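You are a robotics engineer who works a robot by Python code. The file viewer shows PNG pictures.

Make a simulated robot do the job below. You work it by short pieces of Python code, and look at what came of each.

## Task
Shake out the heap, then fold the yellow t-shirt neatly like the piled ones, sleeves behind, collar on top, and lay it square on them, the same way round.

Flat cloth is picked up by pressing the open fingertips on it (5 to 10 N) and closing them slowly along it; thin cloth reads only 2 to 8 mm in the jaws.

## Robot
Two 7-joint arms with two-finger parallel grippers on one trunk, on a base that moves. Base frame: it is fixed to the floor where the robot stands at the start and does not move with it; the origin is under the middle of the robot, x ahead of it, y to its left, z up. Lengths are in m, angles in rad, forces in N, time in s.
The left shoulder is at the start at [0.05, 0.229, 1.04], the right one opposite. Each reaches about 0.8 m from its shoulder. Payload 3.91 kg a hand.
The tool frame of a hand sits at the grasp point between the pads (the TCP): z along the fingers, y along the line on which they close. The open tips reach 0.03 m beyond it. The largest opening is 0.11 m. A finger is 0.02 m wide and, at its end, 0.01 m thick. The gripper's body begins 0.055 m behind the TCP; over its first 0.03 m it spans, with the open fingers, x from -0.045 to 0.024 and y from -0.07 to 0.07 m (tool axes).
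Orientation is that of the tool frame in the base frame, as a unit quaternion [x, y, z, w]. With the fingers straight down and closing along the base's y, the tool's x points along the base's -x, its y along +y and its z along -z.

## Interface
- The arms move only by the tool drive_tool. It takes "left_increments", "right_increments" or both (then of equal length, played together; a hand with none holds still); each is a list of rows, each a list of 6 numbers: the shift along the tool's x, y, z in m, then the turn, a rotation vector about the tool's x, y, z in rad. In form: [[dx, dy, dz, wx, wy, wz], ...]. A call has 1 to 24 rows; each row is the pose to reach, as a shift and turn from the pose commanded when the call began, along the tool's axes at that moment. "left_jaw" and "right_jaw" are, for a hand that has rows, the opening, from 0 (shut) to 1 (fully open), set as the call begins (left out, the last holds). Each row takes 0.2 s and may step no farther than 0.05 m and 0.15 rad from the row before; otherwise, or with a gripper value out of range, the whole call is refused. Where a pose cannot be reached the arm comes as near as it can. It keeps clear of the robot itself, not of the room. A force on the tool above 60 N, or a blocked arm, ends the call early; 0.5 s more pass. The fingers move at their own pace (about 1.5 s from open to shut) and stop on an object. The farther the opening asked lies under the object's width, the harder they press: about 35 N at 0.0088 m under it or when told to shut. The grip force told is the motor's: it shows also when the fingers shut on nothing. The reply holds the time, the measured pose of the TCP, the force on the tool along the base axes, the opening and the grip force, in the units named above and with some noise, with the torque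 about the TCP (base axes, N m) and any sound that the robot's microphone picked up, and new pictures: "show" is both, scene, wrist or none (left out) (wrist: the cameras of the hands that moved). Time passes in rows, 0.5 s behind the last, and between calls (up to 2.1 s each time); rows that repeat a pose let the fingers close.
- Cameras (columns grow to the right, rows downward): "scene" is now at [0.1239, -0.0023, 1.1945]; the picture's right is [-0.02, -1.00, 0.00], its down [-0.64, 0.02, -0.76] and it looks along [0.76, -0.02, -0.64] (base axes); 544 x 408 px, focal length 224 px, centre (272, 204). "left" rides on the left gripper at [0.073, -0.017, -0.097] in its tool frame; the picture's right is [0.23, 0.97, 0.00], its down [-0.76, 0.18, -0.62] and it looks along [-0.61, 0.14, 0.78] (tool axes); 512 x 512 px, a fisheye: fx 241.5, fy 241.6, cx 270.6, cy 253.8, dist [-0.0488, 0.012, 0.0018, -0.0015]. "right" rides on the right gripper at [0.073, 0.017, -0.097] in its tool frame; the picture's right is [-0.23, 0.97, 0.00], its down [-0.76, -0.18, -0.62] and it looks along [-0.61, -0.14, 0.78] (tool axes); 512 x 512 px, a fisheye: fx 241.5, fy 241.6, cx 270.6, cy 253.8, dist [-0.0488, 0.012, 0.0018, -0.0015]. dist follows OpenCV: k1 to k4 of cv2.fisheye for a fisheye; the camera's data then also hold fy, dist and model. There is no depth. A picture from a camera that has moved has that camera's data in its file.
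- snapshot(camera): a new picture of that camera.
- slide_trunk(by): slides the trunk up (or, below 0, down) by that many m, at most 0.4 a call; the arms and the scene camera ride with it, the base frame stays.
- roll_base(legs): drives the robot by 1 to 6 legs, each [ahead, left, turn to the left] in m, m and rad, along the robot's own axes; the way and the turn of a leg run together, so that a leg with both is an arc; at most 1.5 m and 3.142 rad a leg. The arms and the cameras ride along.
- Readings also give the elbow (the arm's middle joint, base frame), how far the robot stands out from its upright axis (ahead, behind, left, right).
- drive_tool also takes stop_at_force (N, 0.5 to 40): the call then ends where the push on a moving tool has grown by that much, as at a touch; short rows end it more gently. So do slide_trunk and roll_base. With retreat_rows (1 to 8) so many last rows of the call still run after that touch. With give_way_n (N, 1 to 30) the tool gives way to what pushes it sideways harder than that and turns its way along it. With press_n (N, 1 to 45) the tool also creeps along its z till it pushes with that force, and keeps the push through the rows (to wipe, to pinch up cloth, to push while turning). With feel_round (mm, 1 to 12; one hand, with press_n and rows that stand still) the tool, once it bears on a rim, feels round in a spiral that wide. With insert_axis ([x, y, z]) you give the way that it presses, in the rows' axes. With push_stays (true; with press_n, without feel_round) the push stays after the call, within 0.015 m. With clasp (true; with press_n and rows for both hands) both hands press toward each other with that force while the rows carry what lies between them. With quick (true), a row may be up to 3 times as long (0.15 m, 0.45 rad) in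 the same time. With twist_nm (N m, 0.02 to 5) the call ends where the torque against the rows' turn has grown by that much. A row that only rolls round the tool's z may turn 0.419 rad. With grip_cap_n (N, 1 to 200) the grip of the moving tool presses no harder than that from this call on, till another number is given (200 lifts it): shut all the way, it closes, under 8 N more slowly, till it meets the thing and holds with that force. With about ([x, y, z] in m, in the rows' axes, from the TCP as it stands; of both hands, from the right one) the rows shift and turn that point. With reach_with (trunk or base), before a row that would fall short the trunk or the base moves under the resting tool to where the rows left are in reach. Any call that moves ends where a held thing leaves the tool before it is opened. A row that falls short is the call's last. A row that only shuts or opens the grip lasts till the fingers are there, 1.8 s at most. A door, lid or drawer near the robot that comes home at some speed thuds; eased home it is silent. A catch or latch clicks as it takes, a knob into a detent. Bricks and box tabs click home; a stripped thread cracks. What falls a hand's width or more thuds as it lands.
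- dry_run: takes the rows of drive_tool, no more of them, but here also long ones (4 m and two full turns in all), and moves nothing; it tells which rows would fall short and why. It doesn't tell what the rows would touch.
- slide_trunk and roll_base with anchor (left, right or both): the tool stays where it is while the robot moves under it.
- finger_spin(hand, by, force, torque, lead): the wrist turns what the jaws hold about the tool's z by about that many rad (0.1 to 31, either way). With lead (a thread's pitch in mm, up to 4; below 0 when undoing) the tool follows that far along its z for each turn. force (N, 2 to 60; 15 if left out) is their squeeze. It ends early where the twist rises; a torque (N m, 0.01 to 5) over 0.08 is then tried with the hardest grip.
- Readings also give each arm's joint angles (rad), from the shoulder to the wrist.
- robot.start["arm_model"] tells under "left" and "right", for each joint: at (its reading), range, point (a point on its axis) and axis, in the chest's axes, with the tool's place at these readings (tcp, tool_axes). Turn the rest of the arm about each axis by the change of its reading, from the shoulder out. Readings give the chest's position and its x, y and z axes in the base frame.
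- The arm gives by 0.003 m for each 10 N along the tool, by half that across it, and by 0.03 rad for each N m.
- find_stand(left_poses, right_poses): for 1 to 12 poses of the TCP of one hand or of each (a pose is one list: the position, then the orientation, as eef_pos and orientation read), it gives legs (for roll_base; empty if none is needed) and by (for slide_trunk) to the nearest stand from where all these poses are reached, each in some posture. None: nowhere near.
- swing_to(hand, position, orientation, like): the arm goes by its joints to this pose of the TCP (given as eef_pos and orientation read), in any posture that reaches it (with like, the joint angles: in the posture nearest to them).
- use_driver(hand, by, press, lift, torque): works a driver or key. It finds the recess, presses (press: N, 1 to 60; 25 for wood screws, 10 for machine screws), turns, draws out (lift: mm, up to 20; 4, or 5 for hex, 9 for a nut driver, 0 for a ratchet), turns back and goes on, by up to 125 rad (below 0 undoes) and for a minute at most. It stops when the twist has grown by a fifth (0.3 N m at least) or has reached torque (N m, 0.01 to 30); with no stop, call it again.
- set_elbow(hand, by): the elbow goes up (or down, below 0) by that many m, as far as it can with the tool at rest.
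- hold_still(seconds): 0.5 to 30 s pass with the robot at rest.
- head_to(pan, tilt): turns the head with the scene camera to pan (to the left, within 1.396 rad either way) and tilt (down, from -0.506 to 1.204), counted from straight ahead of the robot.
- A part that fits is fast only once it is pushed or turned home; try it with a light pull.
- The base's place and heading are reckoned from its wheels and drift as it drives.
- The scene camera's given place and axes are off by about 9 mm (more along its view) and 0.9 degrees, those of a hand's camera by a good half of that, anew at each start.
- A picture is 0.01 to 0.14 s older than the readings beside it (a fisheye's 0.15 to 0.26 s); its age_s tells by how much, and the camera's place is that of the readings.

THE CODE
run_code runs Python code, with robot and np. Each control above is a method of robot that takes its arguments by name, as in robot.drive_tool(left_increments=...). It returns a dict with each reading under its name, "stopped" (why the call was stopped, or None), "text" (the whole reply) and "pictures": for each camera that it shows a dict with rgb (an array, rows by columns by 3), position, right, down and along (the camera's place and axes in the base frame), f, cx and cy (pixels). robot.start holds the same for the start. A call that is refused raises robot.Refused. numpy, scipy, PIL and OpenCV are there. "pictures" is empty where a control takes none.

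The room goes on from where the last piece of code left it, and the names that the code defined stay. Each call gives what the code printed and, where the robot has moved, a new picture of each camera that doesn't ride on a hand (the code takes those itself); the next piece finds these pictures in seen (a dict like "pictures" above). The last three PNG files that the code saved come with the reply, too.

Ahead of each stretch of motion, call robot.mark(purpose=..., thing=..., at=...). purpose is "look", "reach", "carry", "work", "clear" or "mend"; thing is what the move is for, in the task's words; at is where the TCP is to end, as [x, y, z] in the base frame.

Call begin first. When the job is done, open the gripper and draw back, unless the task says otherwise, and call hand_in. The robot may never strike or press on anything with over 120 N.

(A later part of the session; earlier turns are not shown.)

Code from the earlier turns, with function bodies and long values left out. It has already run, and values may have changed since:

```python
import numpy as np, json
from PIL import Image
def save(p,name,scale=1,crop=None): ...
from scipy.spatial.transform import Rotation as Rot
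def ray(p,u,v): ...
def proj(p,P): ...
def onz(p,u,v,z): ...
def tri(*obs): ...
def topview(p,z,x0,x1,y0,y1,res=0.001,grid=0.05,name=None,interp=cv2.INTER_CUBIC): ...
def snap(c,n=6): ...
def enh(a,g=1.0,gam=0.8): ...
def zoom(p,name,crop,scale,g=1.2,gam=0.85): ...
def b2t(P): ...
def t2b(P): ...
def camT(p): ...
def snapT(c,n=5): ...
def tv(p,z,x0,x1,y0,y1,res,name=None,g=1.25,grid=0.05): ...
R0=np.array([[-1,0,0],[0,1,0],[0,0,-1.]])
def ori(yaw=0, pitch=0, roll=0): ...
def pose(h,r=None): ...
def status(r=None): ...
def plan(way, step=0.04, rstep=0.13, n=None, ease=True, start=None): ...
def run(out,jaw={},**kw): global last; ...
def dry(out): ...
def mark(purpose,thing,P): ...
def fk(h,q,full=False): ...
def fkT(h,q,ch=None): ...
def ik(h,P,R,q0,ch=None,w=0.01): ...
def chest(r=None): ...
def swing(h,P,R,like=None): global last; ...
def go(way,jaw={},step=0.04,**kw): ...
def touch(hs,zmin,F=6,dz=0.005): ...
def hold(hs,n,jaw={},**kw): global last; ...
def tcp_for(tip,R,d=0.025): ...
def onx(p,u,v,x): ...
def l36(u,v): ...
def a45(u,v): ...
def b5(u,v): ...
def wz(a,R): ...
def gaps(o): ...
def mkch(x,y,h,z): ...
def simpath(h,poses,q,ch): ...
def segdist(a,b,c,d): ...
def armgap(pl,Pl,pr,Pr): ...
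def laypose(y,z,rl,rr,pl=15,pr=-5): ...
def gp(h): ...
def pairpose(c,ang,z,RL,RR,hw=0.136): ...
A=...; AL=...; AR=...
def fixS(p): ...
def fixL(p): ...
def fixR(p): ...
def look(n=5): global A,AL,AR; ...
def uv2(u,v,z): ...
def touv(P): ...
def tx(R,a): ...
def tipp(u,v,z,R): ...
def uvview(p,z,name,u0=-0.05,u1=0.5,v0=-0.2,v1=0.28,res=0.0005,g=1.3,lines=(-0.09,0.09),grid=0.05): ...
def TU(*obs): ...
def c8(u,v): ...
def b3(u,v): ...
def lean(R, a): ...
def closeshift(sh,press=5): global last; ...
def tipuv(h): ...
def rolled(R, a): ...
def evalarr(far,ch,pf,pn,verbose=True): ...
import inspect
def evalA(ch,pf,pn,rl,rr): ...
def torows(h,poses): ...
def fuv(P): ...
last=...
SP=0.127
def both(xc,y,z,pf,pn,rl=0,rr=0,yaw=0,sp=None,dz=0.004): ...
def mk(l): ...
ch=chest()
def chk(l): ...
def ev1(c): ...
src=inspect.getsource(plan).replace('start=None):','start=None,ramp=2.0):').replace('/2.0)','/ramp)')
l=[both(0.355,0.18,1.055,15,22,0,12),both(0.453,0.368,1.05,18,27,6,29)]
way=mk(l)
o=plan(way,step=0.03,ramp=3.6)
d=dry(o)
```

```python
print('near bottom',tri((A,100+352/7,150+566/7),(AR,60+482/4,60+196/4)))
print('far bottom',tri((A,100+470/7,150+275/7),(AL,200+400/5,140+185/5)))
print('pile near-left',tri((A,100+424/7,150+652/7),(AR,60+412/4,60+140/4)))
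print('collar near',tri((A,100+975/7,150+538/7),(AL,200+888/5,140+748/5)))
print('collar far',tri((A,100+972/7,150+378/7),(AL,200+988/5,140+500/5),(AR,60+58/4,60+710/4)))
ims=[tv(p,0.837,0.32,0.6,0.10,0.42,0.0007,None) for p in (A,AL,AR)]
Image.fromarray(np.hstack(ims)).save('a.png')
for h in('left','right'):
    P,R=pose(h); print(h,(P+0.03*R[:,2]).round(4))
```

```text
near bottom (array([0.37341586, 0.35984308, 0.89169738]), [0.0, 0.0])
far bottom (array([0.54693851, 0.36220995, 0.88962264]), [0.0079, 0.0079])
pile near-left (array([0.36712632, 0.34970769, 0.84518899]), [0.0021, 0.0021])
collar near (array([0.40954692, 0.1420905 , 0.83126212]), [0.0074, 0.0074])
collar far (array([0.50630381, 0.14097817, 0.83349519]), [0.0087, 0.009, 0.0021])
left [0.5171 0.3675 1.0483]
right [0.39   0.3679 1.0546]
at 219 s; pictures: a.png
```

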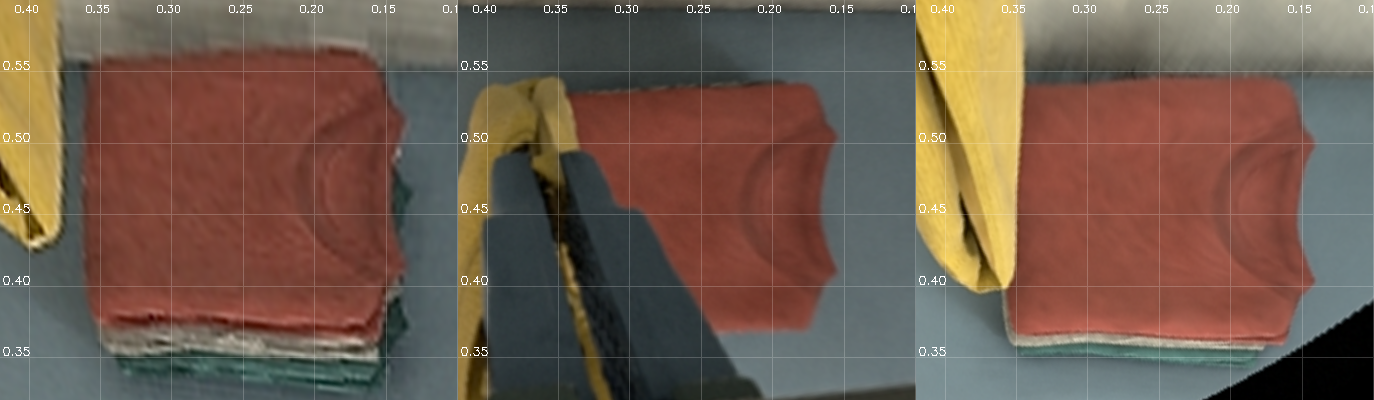

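```python
def ori2(yaw=0,pitch=0,roll=0):
    return (Rot.from_euler('x',roll,degrees=True)*Rot.from_euler('y',-pitch,degrees=True)*Rot.from_euler('z',yaw,degrees=True)).as_matrix()@R0
def both(xc,y,z,pf,pn,rl=0,rr=0,yaw=0,sp=None,dz=0.004):
    sp=sp or SP
    e=np.array([np.cos(np.radians(yaw)),np.sin(np.radians(yaw)),0]); C=np.array([xc,y,z])
    Rl=wz(yaw,ori2(180,pf,rl)); Rr=wz(yaw,ori2(0,pn,rr))
    return (tcp_for(C+e*sp/2,Rl,0.03),Rl),(tcp_for(C-e*sp/2+[0,0,dz],Rr,0.03),Rr)
l1=[both(0.453,0.360,1.012,18,24,6,32),both(0.453,0.340,0.992,19,24,8,32),both(0.454,0.297,0.977,21,25,11,34),both(0.455,0.250,0.950,23,26,14,36)]
l2=[both(0.457,0.208,0.905,25,27,16,38),both(0.457,0.189,0.866,26,28,16,38)]
ql=np.array(last['left_joint angles']); qr=np.array(last['right_joint angles']); ch=chest()
o=chk(l1+l2); d=dry(o)
if 'every row' in d['text']:
    way=mk(l1); o=plan(way,step=0.016,ramp=3)
    mark('carry','yellow t-shirt',way['left'][-1][0])
    run(o); status()
    look()
    zoom(A,'a.png',(110,110,280,270),6)
    zoom(AL,'b.png',(60,20,460,340),2.5)
    zoom(AR,'c.png',(60,20,460,340),2.5)
```

```text
0 [0.51 0.36 1.07] [ 1.68  0.49 -1.55  0.92 -1.77  1.45  0.46] 0.0 [ 1.74 -0.34 -1.72  0.86 -1.54  0.87 -1.95] 0.0 0.119
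3 [0.51 0.31 1.01] [ 1.6   0.4  -1.61  0.99 -1.87  1.37  0.62] 0.0 [ 1.69 -0.13 -1.83  1.16 -1.7   0.72 -1.59] 0.0 0.121
6 [0.51 0.22 0.96] [ 1.53  0.19 -1.69  0.9  -2.    1.32  0.78] 0.0 [ 1.62  0.13 -1.91  1.44 -1.96  0.57 -1.41] 0.0 0.117
9 [0.51 0.18 0.89] [ 1.41  0.02 -1.75  0.71 -2.08  1.2   0.83] 0.0 [ 1.46  0.24 -1.93  1.46 -2.24  0.49 -1.31] 0.0 0.115
9 [0.51 0.18 0.89] [ 1.41  0.02 -1.75  0.71 -2.08  1.2   0.83] 0.0 [ 1.46  0.24 -1.93  1.46 -2.24  0.49 -1.31] 0.0 0.115
dry(10 rows): every row is in reach
t 221.7 stopped None chest z 1.1807
  left [0.5069 0.243  0.9766] z [ 0.38  0.22 -0.9 ] y [-0.   -0.97 -0.24] F [-0.6 -0.1 -0.4] w 0.0053 g 34.8 elb [0.2  0.38 1.17] q [1.555, 0.237, -1.67, 0.934, -1.969, 1.344, 0.742]
  right [0.3787 0.2337 0.976 ] z [ 0.43  0.53 -0.73] y [-0.    0.81  0.58] F [ 0.4 -0.5 -0.2] w 0.0062 g 21.9 elb [ 0.19 -0.13  1.2 ] q [1.672, 0.072, -1.922, 1.389, -1.861, 0.585, -1.45]
  > left joints allow a turn about the tool's z of: [3.665, -2.269]
  > right joints allow a turn about the tool's z of: [1.745, -1.745]
at 222 s; pictures: scene, a.png, b.png, c.png
```

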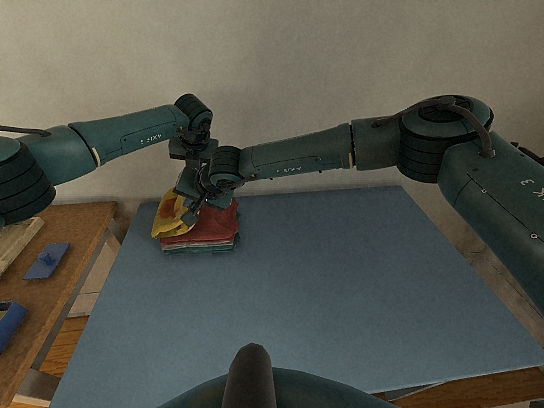

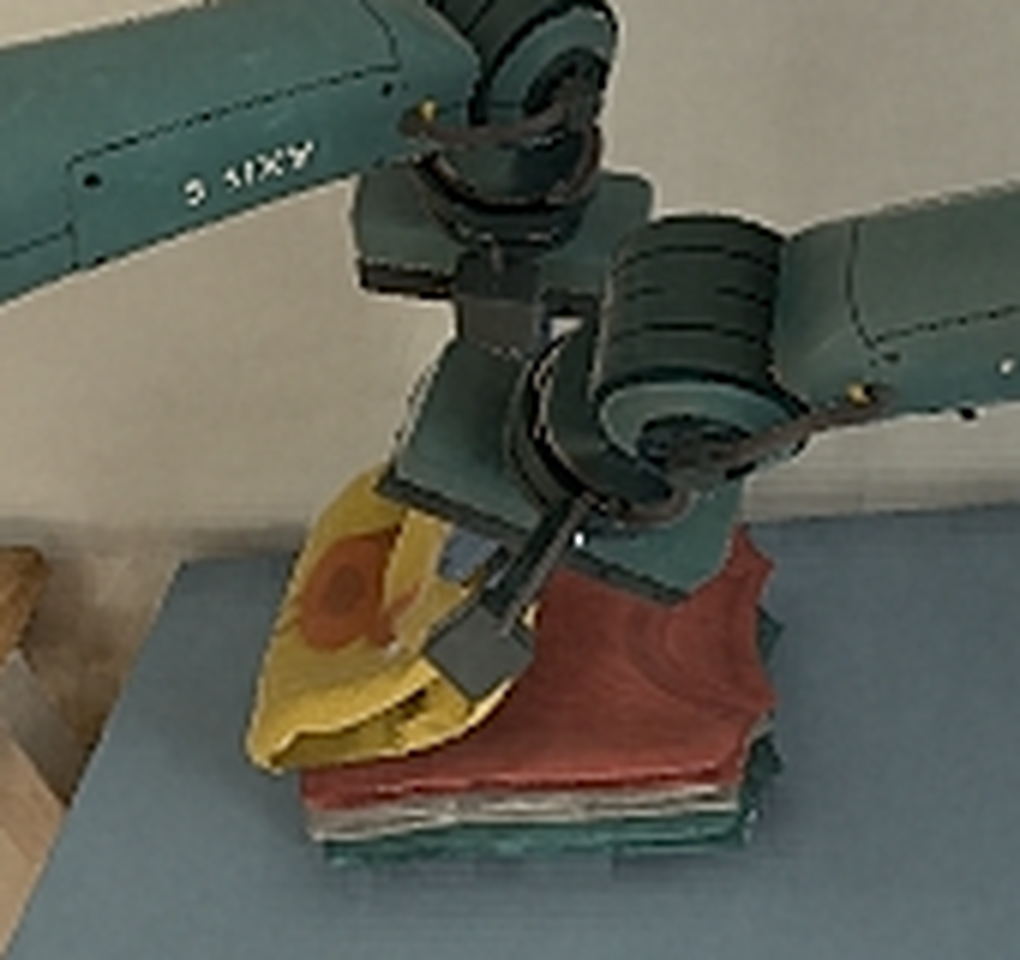

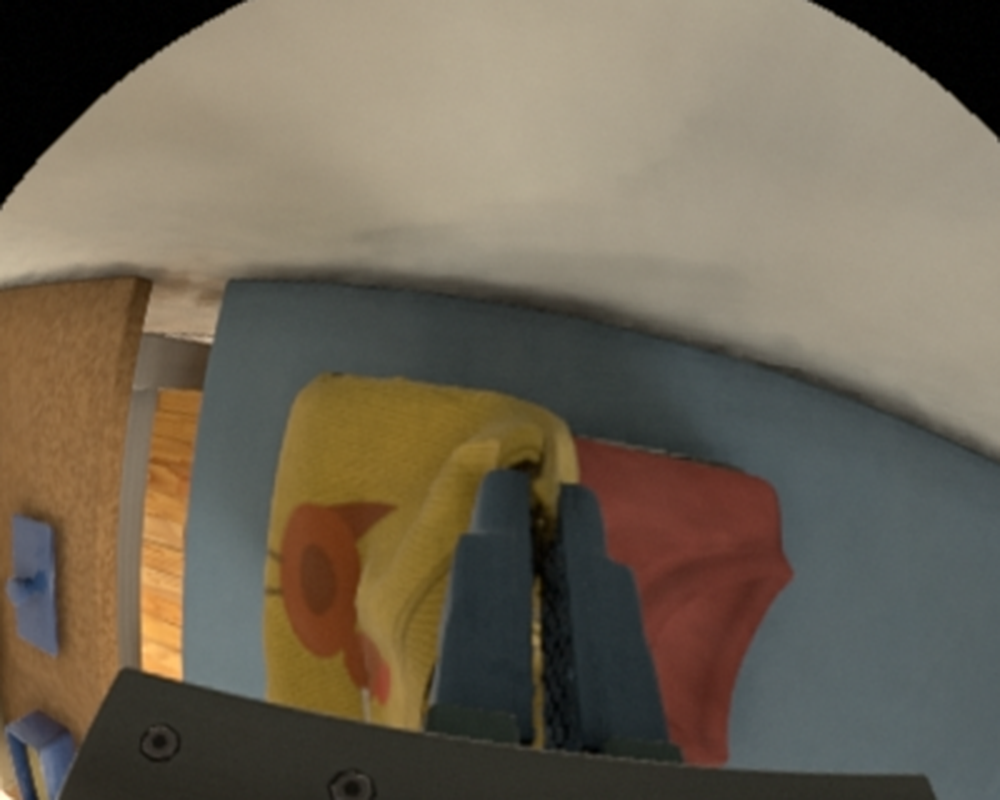

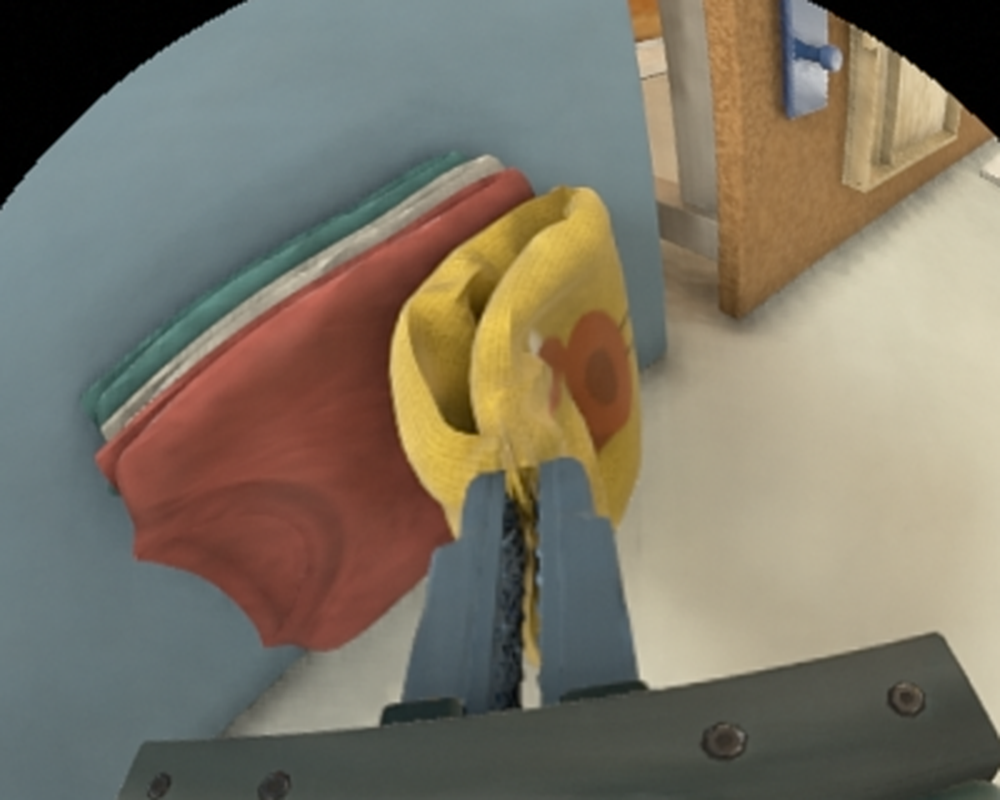

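```python
look()
print('near fold corner',tri((A,110+265/6,110+762/6),(AR,60+578/2.5,20+190/2.5)))
print('pile corner',tri((A,110+303/6,110+802/6),(AR,60+515/2.5,20+170/2.5)))
ims=[tv(p,z,0.32,0.6,0.10,0.42,0.0007,None) for p,z in ((A,0.85),(AL,0.85),(AR,0.85))]
Image.fromarray(np.hstack(ims)).save('a.png')
zoom(A,'b.png',(135,175,255,265),9)
```

```text
near fold corner (array([0.38835263, 0.36800119, 0.8514916 ]), [0.0001, 0.0001])
pile corner (array([0.37458843, 0.35213968, 0.83579899]), [0.0013, 0.0013])
at 222 s; pictures: a.png, b.png
```

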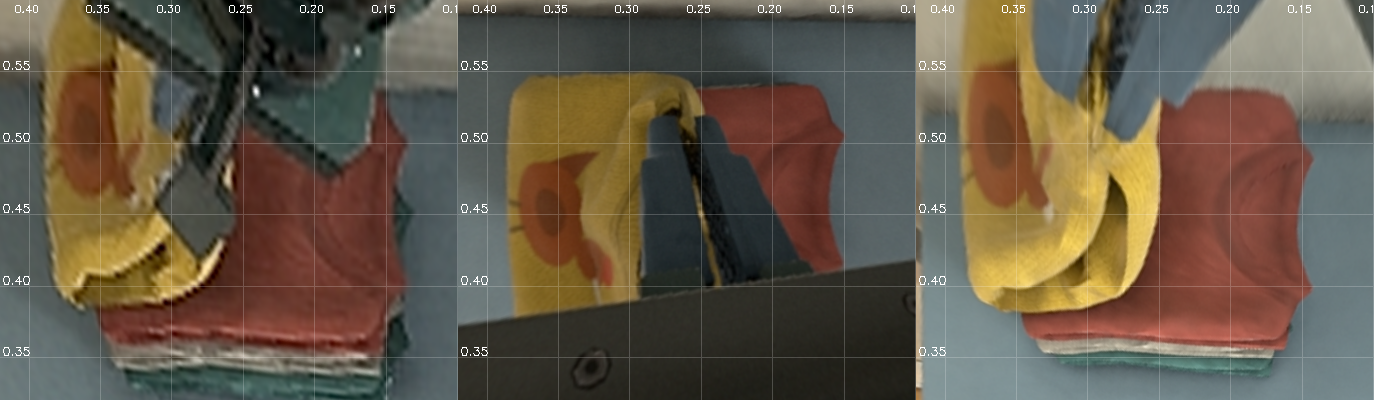

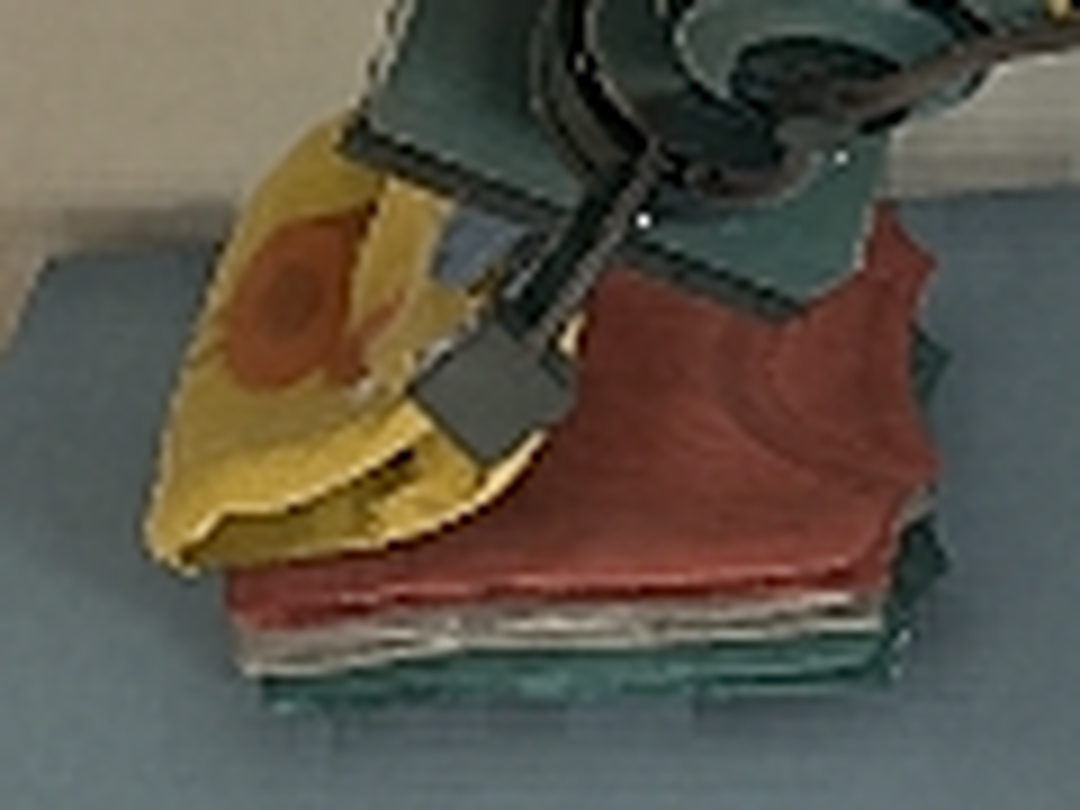

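```python
l1=[both(0.444,0.228,0.942,23,25,15,37),both(0.443,0.211,0.924,24,26,16,38)]
way=mk(l1); o=plan(way,step=0.012,ramp=2); d=dry(o)
if 'every row' in d['text']:
    mark('carry','yellow t-shirt',way['left'][-1][0])
    run(o); status()
    look()
    ims=[tv(p,z,0.32,0.6,0.10,0.42,0.0007,None) for p,z in ((A,0.85),(AL,0.85),(AR,0.85))]
    Image.fromarray(np.hstack(ims)).save('a.png')
    zoom(A,'b.png',(135,175,255,265),9)
    zoom(AR,'c.png',(60,20,460,340),2.5)
```

```text
dry(5 rows): every row is in reach
t 223.9 stopped None chest z 1.1807
  left [0.4938 0.2041 0.9503] z [ 0.4   0.25 -0.88] y [-0.   -0.96 -0.27] F [-0.5 -0.2 -0.4] w 0.0053 g 34.5 elb [0.2  0.36 1.16] q [1.517, 0.157, -1.709, 0.944, -2.026, 1.34, 0.846]
  right [0.3662 0.1946 0.9494] z [ 0.45  0.55 -0.7 ] y [-0.    0.79  0.62] F [0.2 0.  0.1] w 0.0062 g 21.8 elb [ 0.18 -0.18  1.19] q [1.614, 0.211, -1.941, 1.541, -2.084, 0.531, -1.299]
  > left joints allow a turn about the tool's z of: [3.84, -2.269]
  > right joints allow a turn about the tool's z of: [1.92, -2.967]
at 224 s; pictures: scene, a.png, b.png, c.png
```

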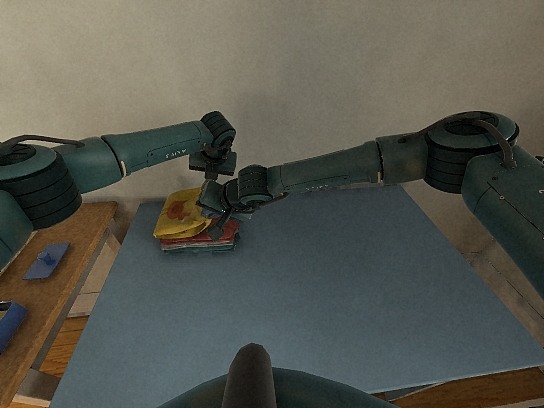

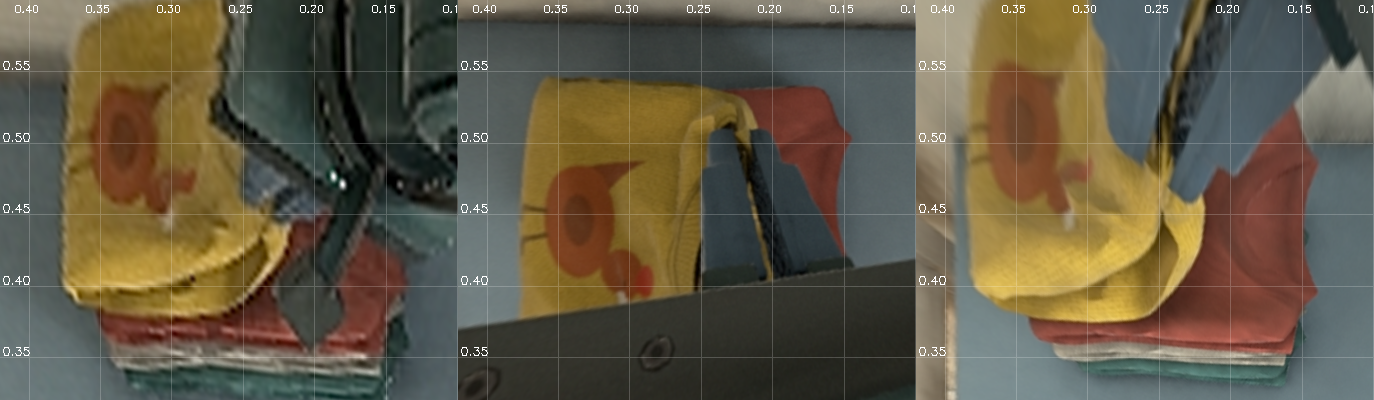

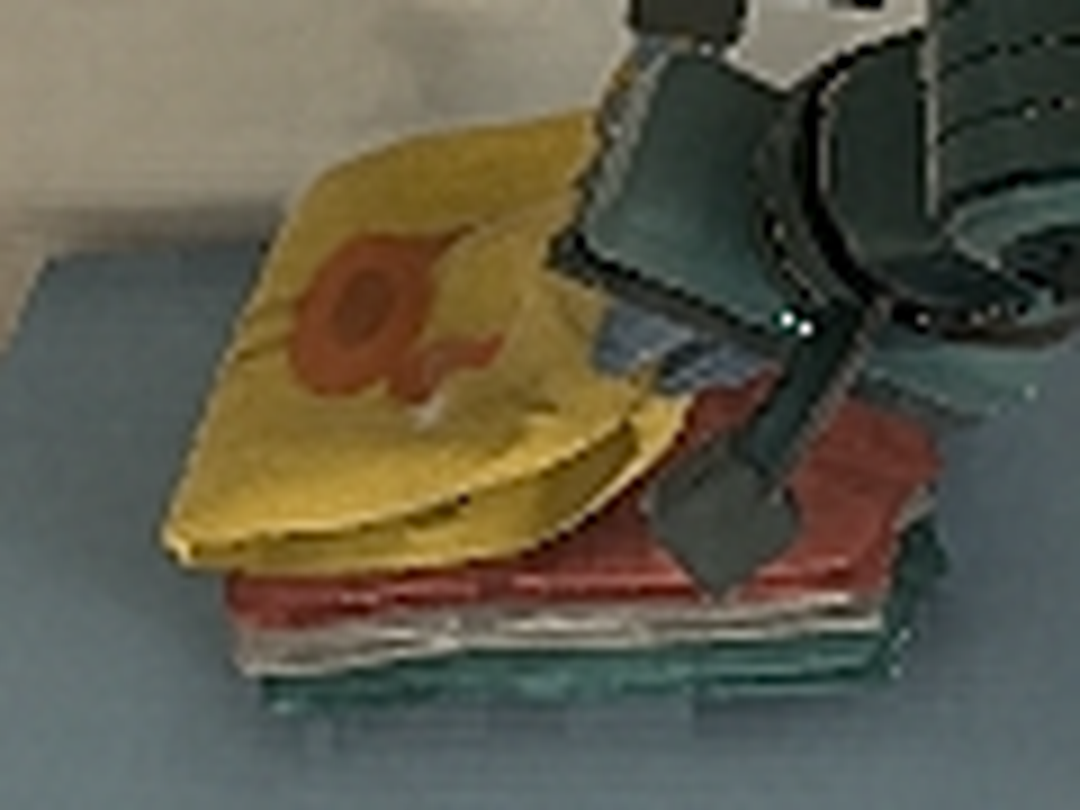

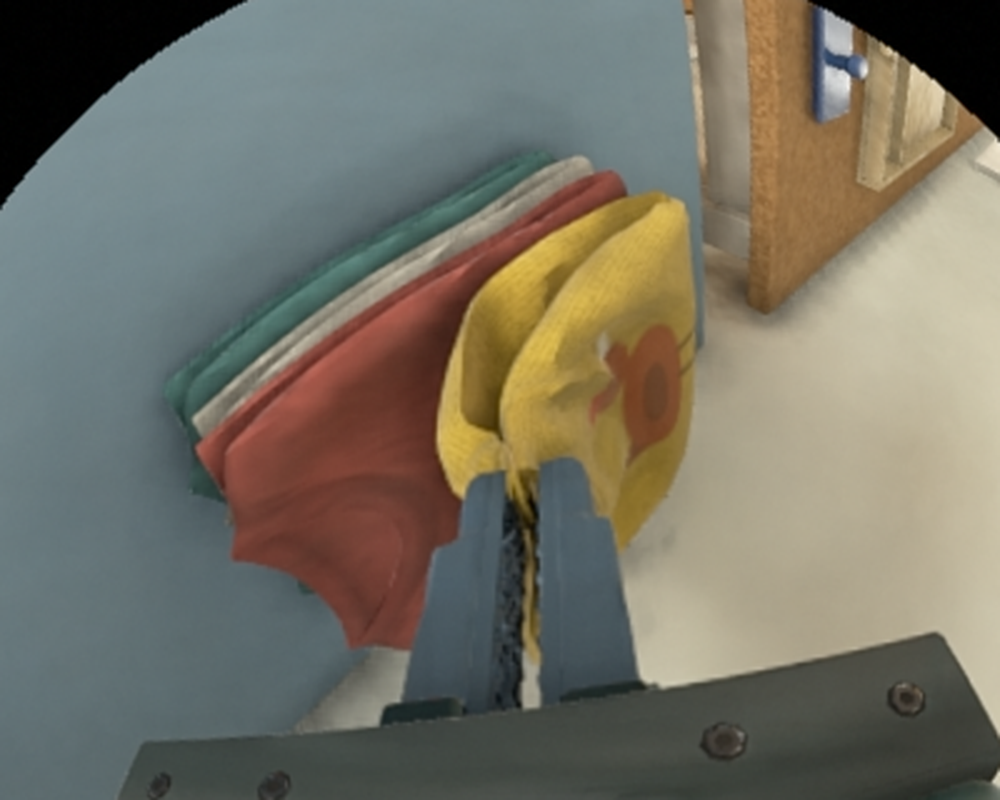

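```python
print('near fold corner',tri((A,135+172/9,175+548/9),(AR,60+675/2.5,20+198/2.5)))
print('pile corner',tri((A,135+230/9,175+615/9),(AR,60+612/2.5,20+172/2.5)))
l1=[both(0.445,0.190,0.895,24,26,16,36),both(0.452,0.182,0.858,25,27,15,33)]
way=mk(l1); o=plan(way,step=0.014,ramp=2); d=dry(o)
if 'every row' in d['text']:
    mark('carry','yellow t-shirt',way['left'][-1][0])
    run(o); status()
    look()
    ims=[tv(p,z,0.32,0.6,0.10,0.42,0.0007,None) for p,z in ((A,0.855),(AL,0.855),(AR,0.855))]
    Image.fromarray(np.hstack(ims)).save('a.png')
    zoom(A,'b.png',(135,175,255,265),9)
    Image.fromarray(np.hstack([enh(p['rgb'],1.2,0.85)[20:340,60:460].astype(np.uint8) for p in (AL,AR)])).resize((1600,640),Image.BICUBIC).save('c.png')
```

```text
near fold corner (array([0.39034085, 0.36776349, 0.85418767]), [0.0002, 0.0002])
pile corner (array([0.37845229, 0.35475565, 0.83225623]), [0.0012, 0.0012])
dry(6 rows): every row is in reach
t 227.9 stopped None chest z 1.1795
  left [0.502  0.1745 0.8859] z [ 0.43  0.24 -0.87] y [ 0.   -0.96 -0.26] F [-1.1 -0.7  2.4] w 0.0053 g 34.5 elb [0.19 0.31 1.12] q [1.398, 0.005, -1.742, 0.712, -2.077, 1.204, 0.848]
  right [0.3744 0.1672 0.8854] z [ 0.45  0.49 -0.74] y [-0.    0.84  0.55] F [-0.4 -0.5  2.1] w 0.0062 g 22.8 elb [ 0.18 -0.17  1.16] q [1.538, 0.202, -2.026, 1.464, -2.155, 0.497, -1.312]
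  > left joints allow a turn about the tool's z of: [3.84, -2.269]
  > right joints allow a turn about the tool's z of: [1.571, -2.793]
at 228 s; pictures: scene, a.png, b.png, c.png
```

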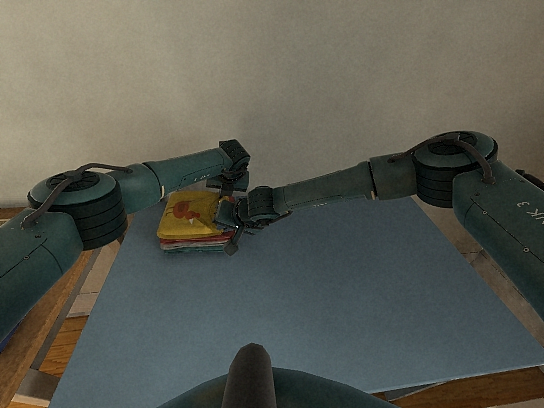

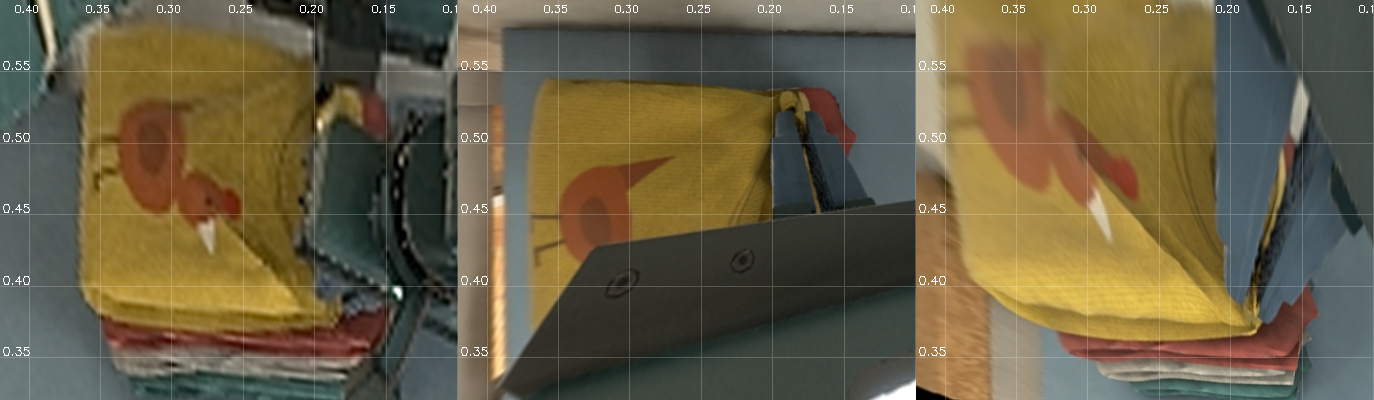

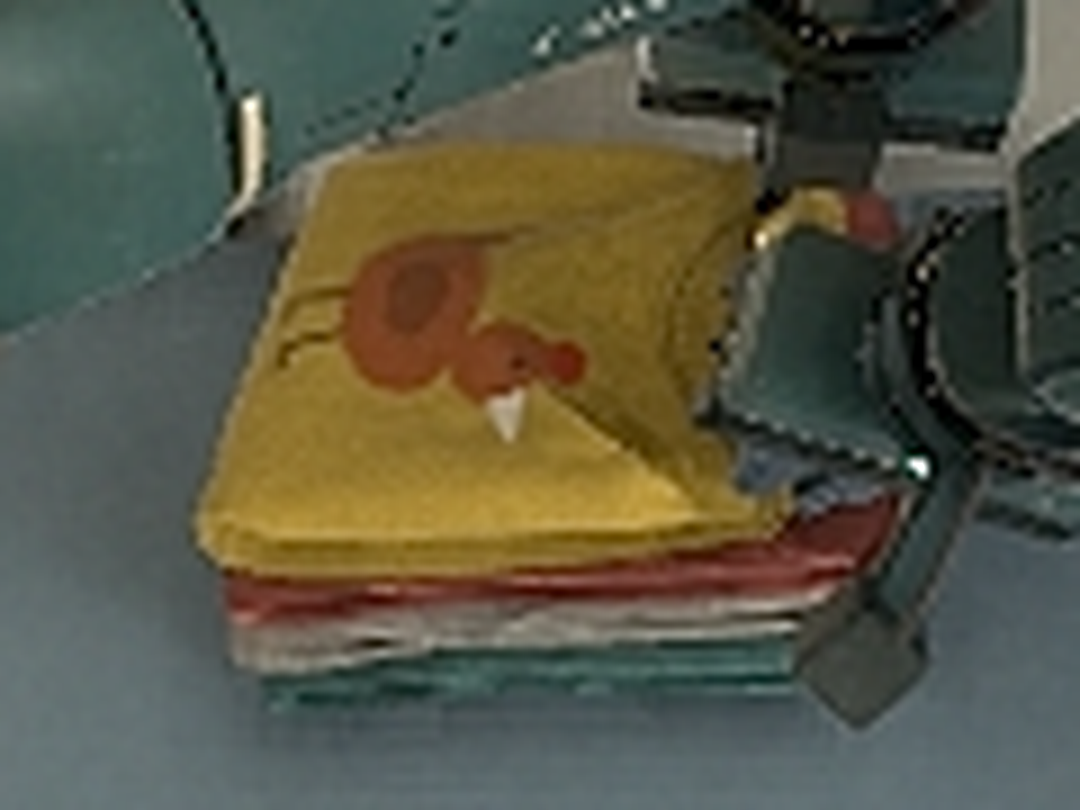

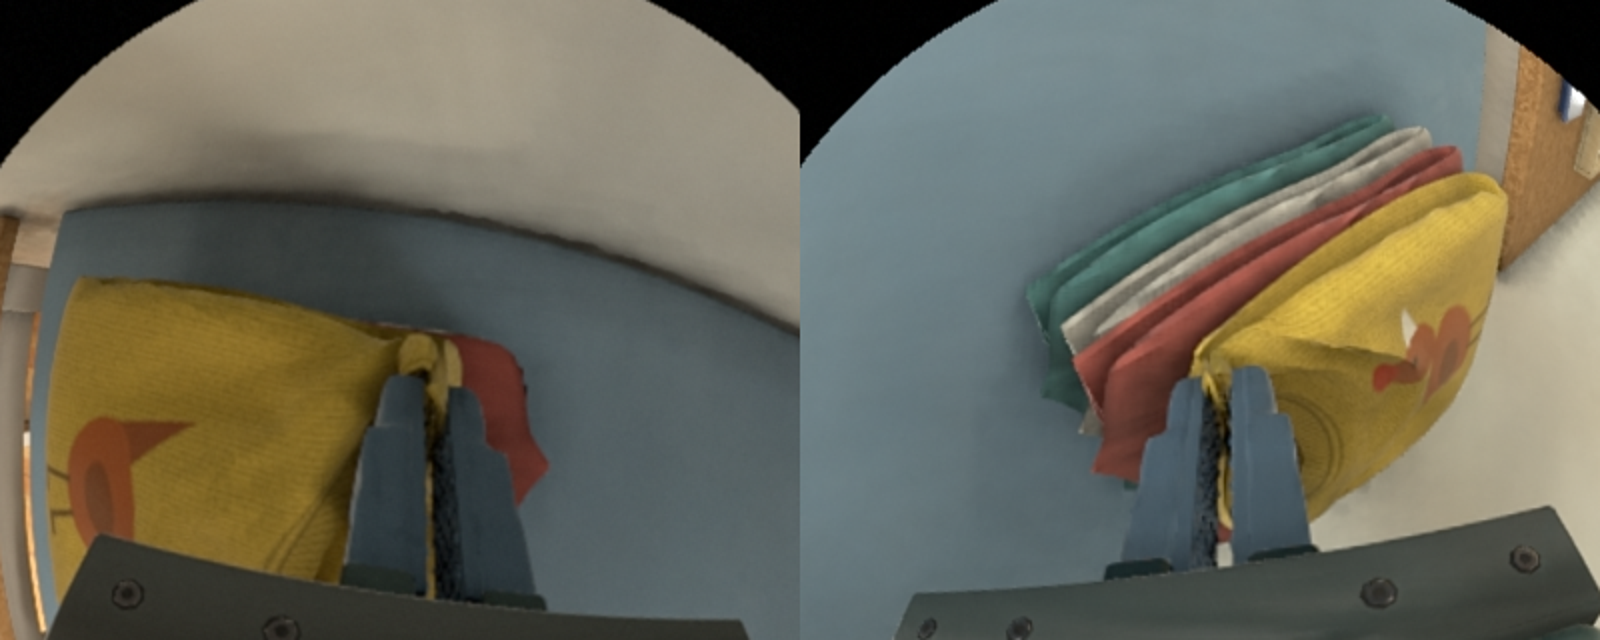

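```python
l1=[both(0.452,0.181,0.862,25,27,15,33),both(0.452,0.176,0.866,25,27,14,33)]
way=mk(l1); o=plan(way,n=4,step=0.01,ease=False)
mark('clear','yellow t-shirt',way['left'][-1][0])
run(o,jaw={'left':0.25,'right':0.25}); status()
look()
Image.fromarray(np.hstack([enh(p['rgb'],1.3,0.85)[120:320,170:370].astype(np.uint8) for p in (AL,AR)])).resize((1600,800),Image.BICUBIC).save('c.png')
zoom(A,'b.png',(135,175,255,265),9)
```

```text
t 229.3 stopped None chest z 1.1793
  left [0.5046 0.17   0.8908] z [ 0.42  0.22 -0.88] y [-0.   -0.97 -0.24] F [-0.5 -0.3 -0.4] w 0.0272 g 0.1 elb [0.19 0.31 1.12] q [1.405, -0.002, -1.723, 0.691, -2.053, 1.201, 0.817]
  right [0.3751 0.1615 0.8912] z [ 0.46  0.48 -0.75] y [0.   0.84 0.54] F [ 0.1 -0.2 -0.1] w 0.0272 g 0.0 elb [ 0.18 -0.18  1.17] q [1.555, 0.22, -2.026, 1.489, -2.147, 0.515, -1.314]
  > left joints allow a turn about the tool's z of: [3.84, -2.269]
  > right joints allow a turn about the tool's z of: [1.745, -2.793]
at 229 s; pictures: scene, c.png, b.png
```

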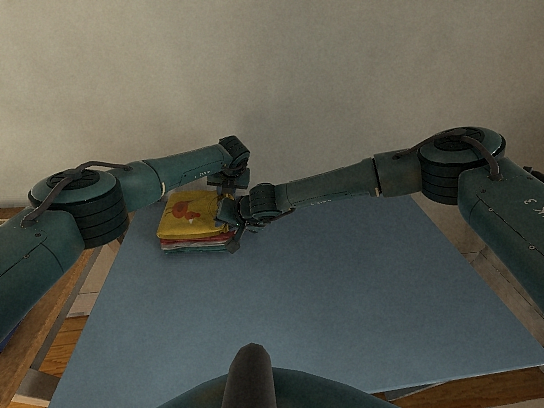

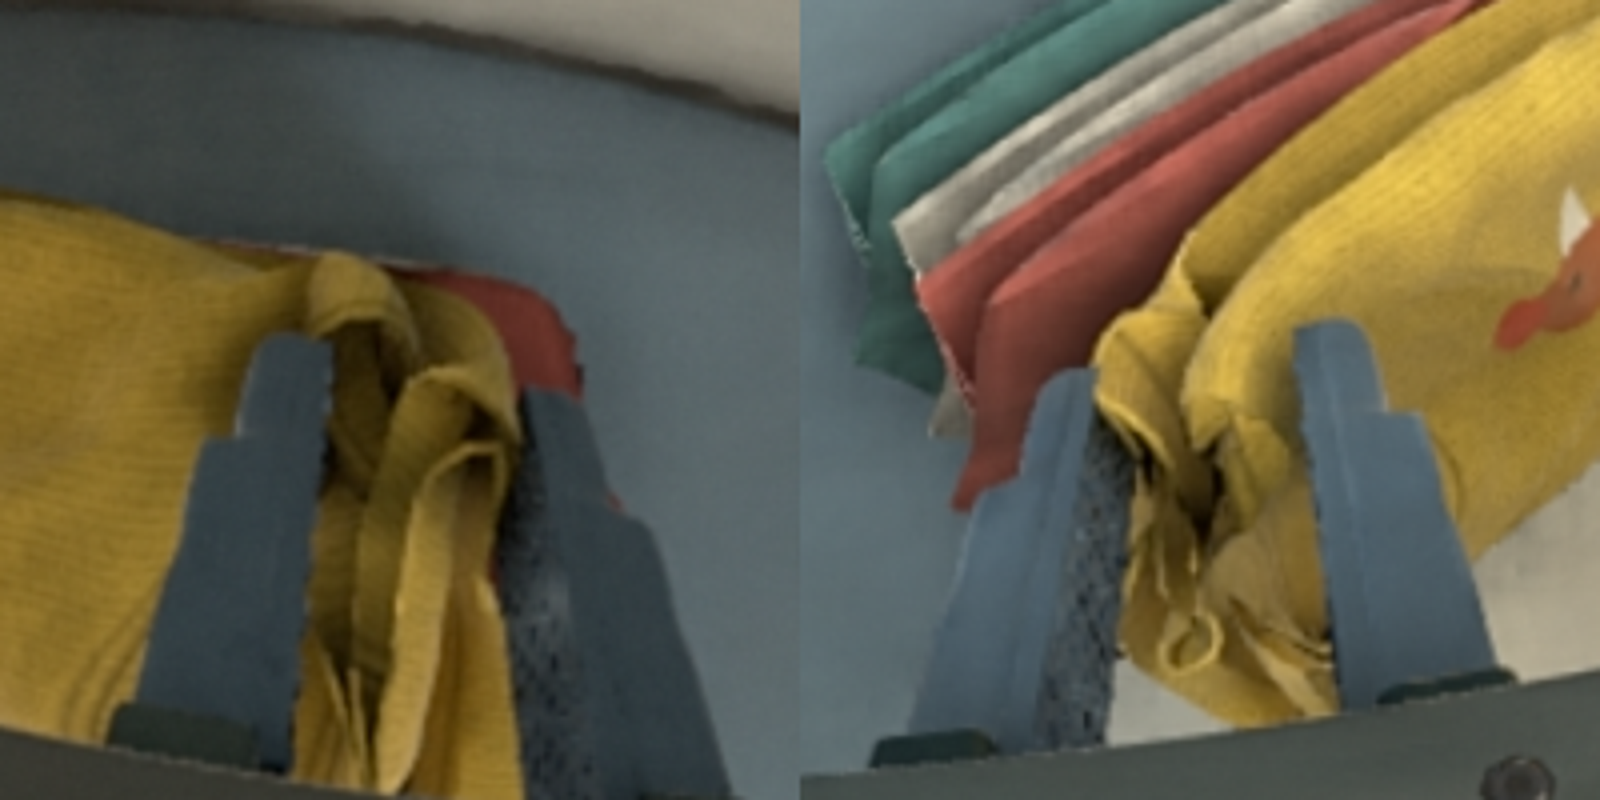

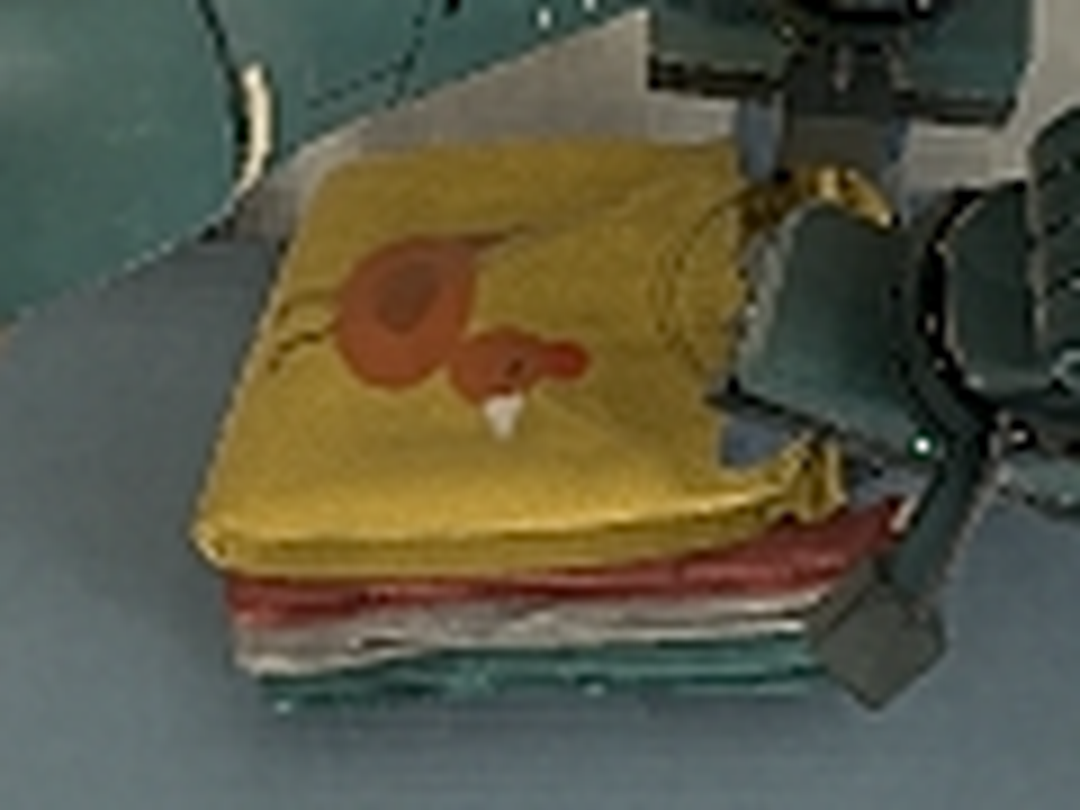

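```python
l1=[both(0.452,0.150,0.866,26,28,8,28,dz=0.0),both(0.452,0.115,0.868,27,29,0,22,dz=0.0),both(0.445,0.095,0.89,27,29,-3,18),both(0.425,0.09,0.95,25,28,-3,15)]
ql=np.array(last['left_joint angles']); qr=np.array(last['right_joint angles']); ch=chest()
chk(l1)
way=mk(l1); o=plan(way,step=0.016,ramp=2); d=dry(o)
if 'every row' in d['text']:
    mark('clear','yellow t-shirt',way['left'][-1][0])
    run(o); status()
    look()
    ims=[tv(p,z,0.32,0.6,0.10,0.42,0.0007,None) for p,z in ((A,0.86),(AL,0.86),(AR,0.86))]
    Image.fromarray(np.hstack(ims)).save('a.png')
    zoom(A,'b.png',(135,175,255,265),9)
    Image.fromarray(np.hstack([enh(p['rgb'],1.2,0.85)[20:340,x:x+400].astype(np.uint8) for p,x in ((AL,10),(AR,100))])).resize((1600,640),Image.BICUBIC).save('c.png')
```

```text
0 [0.5  0.15 0.89] [ 1.4   0.   -1.7   0.72 -2.05  1.17  0.85] 0.0 [ 1.58  0.24 -2.05  1.52 -2.15  0.55 -1.33] 0.0 0.116
3 [0.49 0.09 0.93] [ 1.44  0.02 -1.6   0.84 -1.99  1.13  0.97] 0.0 [ 1.78  0.33 -2.11  1.7  -2.01  0.74 -1.43] 0.0 0.114
5 [0.48 0.09 0.98] [ 1.51  0.06 -1.57  0.96 -1.95  1.24  1.  ] 0.0 [ 1.89  0.35 -2.07  1.78 -1.89  0.83 -1.48] 0.0 0.116
dry(11 rows): every row is in reach
t 232.0 stopped None chest z 1.1801
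  left [0.4749 0.0915 0.9781] z [ 0.42 -0.05 -0.9 ] y [ 0.   -1.    0.05] F [-0.1 -0.3 -0.3] w 0.0272 g 0.0 elb [0.2  0.33 1.16] q [1.511, 0.061, -1.571, 0.965, -1.955, 1.241, 1.002]
  right [0.3476 0.0829 0.9795] z [ 0.47  0.23 -0.85] y [0.   0.97 0.26] F [-0.2 -0.  -0.2] w 0.0272 g 0.0 elb [ 0.16 -0.22  1.26] q [1.888, 0.349, -2.077, 1.782, -1.894, 0.822, -1.473]
  > left joints allow a turn about the tool's z of: [4.014, -2.094]
  > right joints allow a turn about the tool's z of: [2.094, -1.571]
at 232 s; pictures: scene, a.png, b.png, c.png
```

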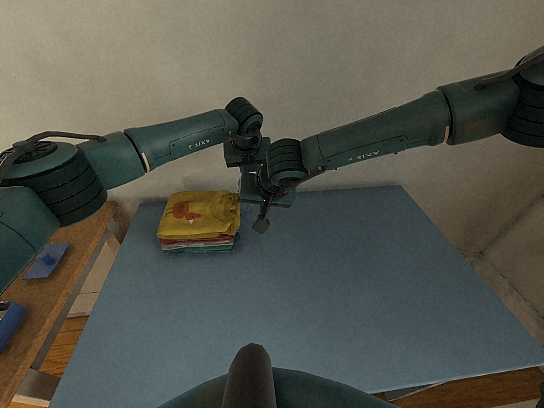

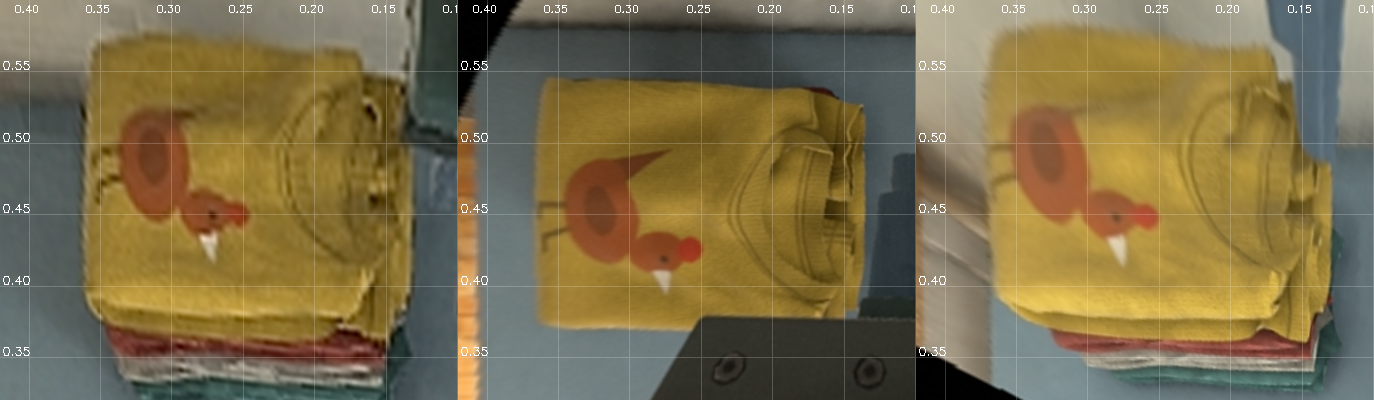

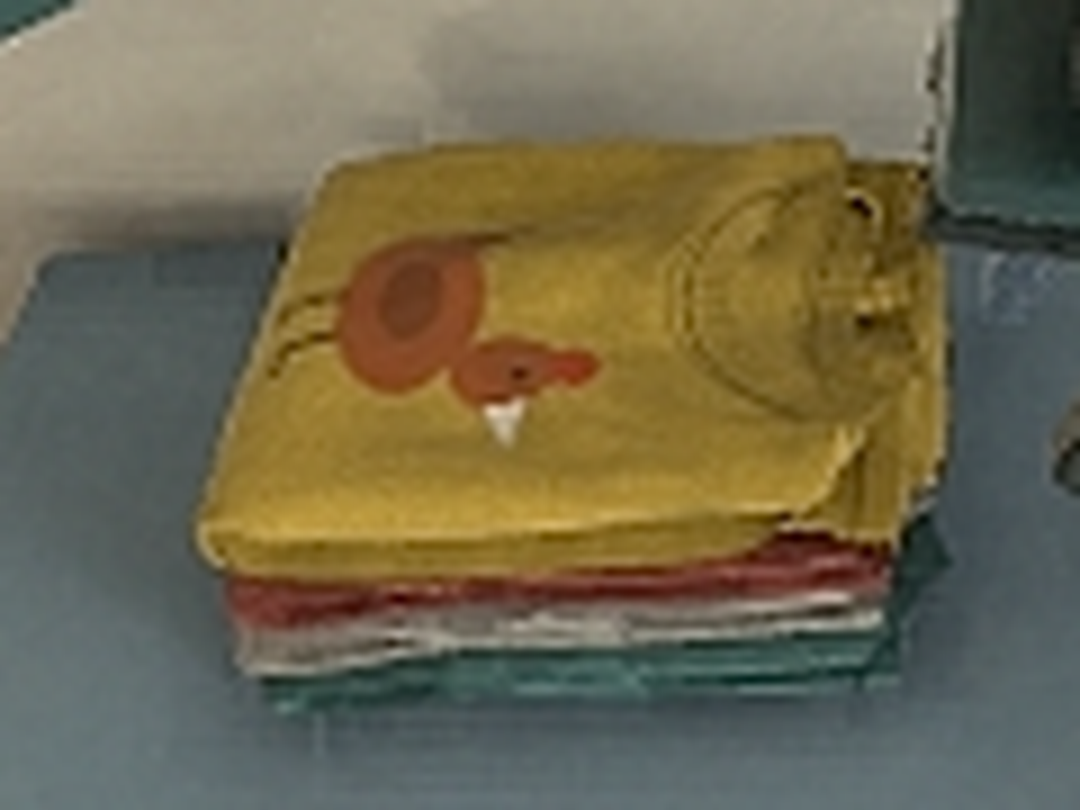

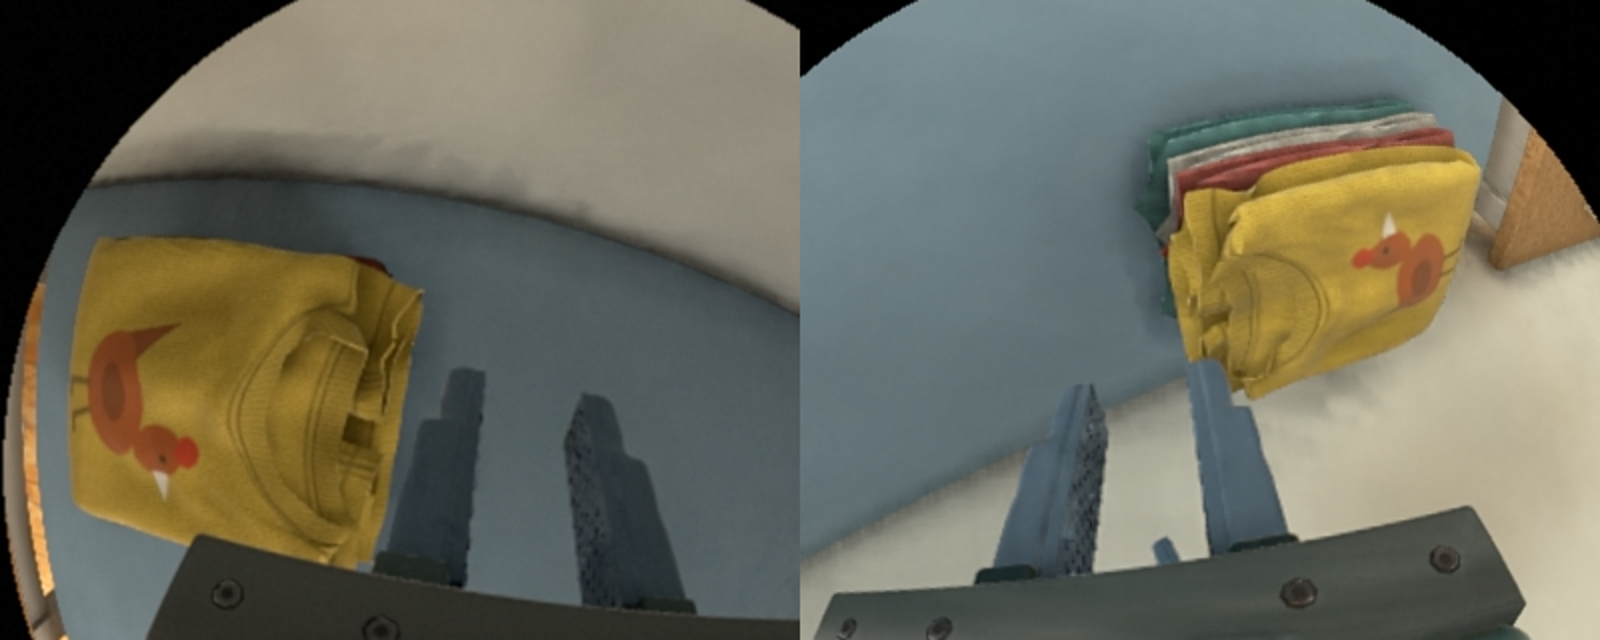

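```python
look(8)
zoom(AL,'a.png',(100,125,240,310),6,g=1.6)
zoom(AR,'b.png',(265,80,405,230),7,g=1.15)
tv(AL,0.862,0.34,0.58,0.10,0.39,0.00028,'c.png',g=1.6);
```

```text
at 232 s; pictures: a.png, b.png, c.png
```

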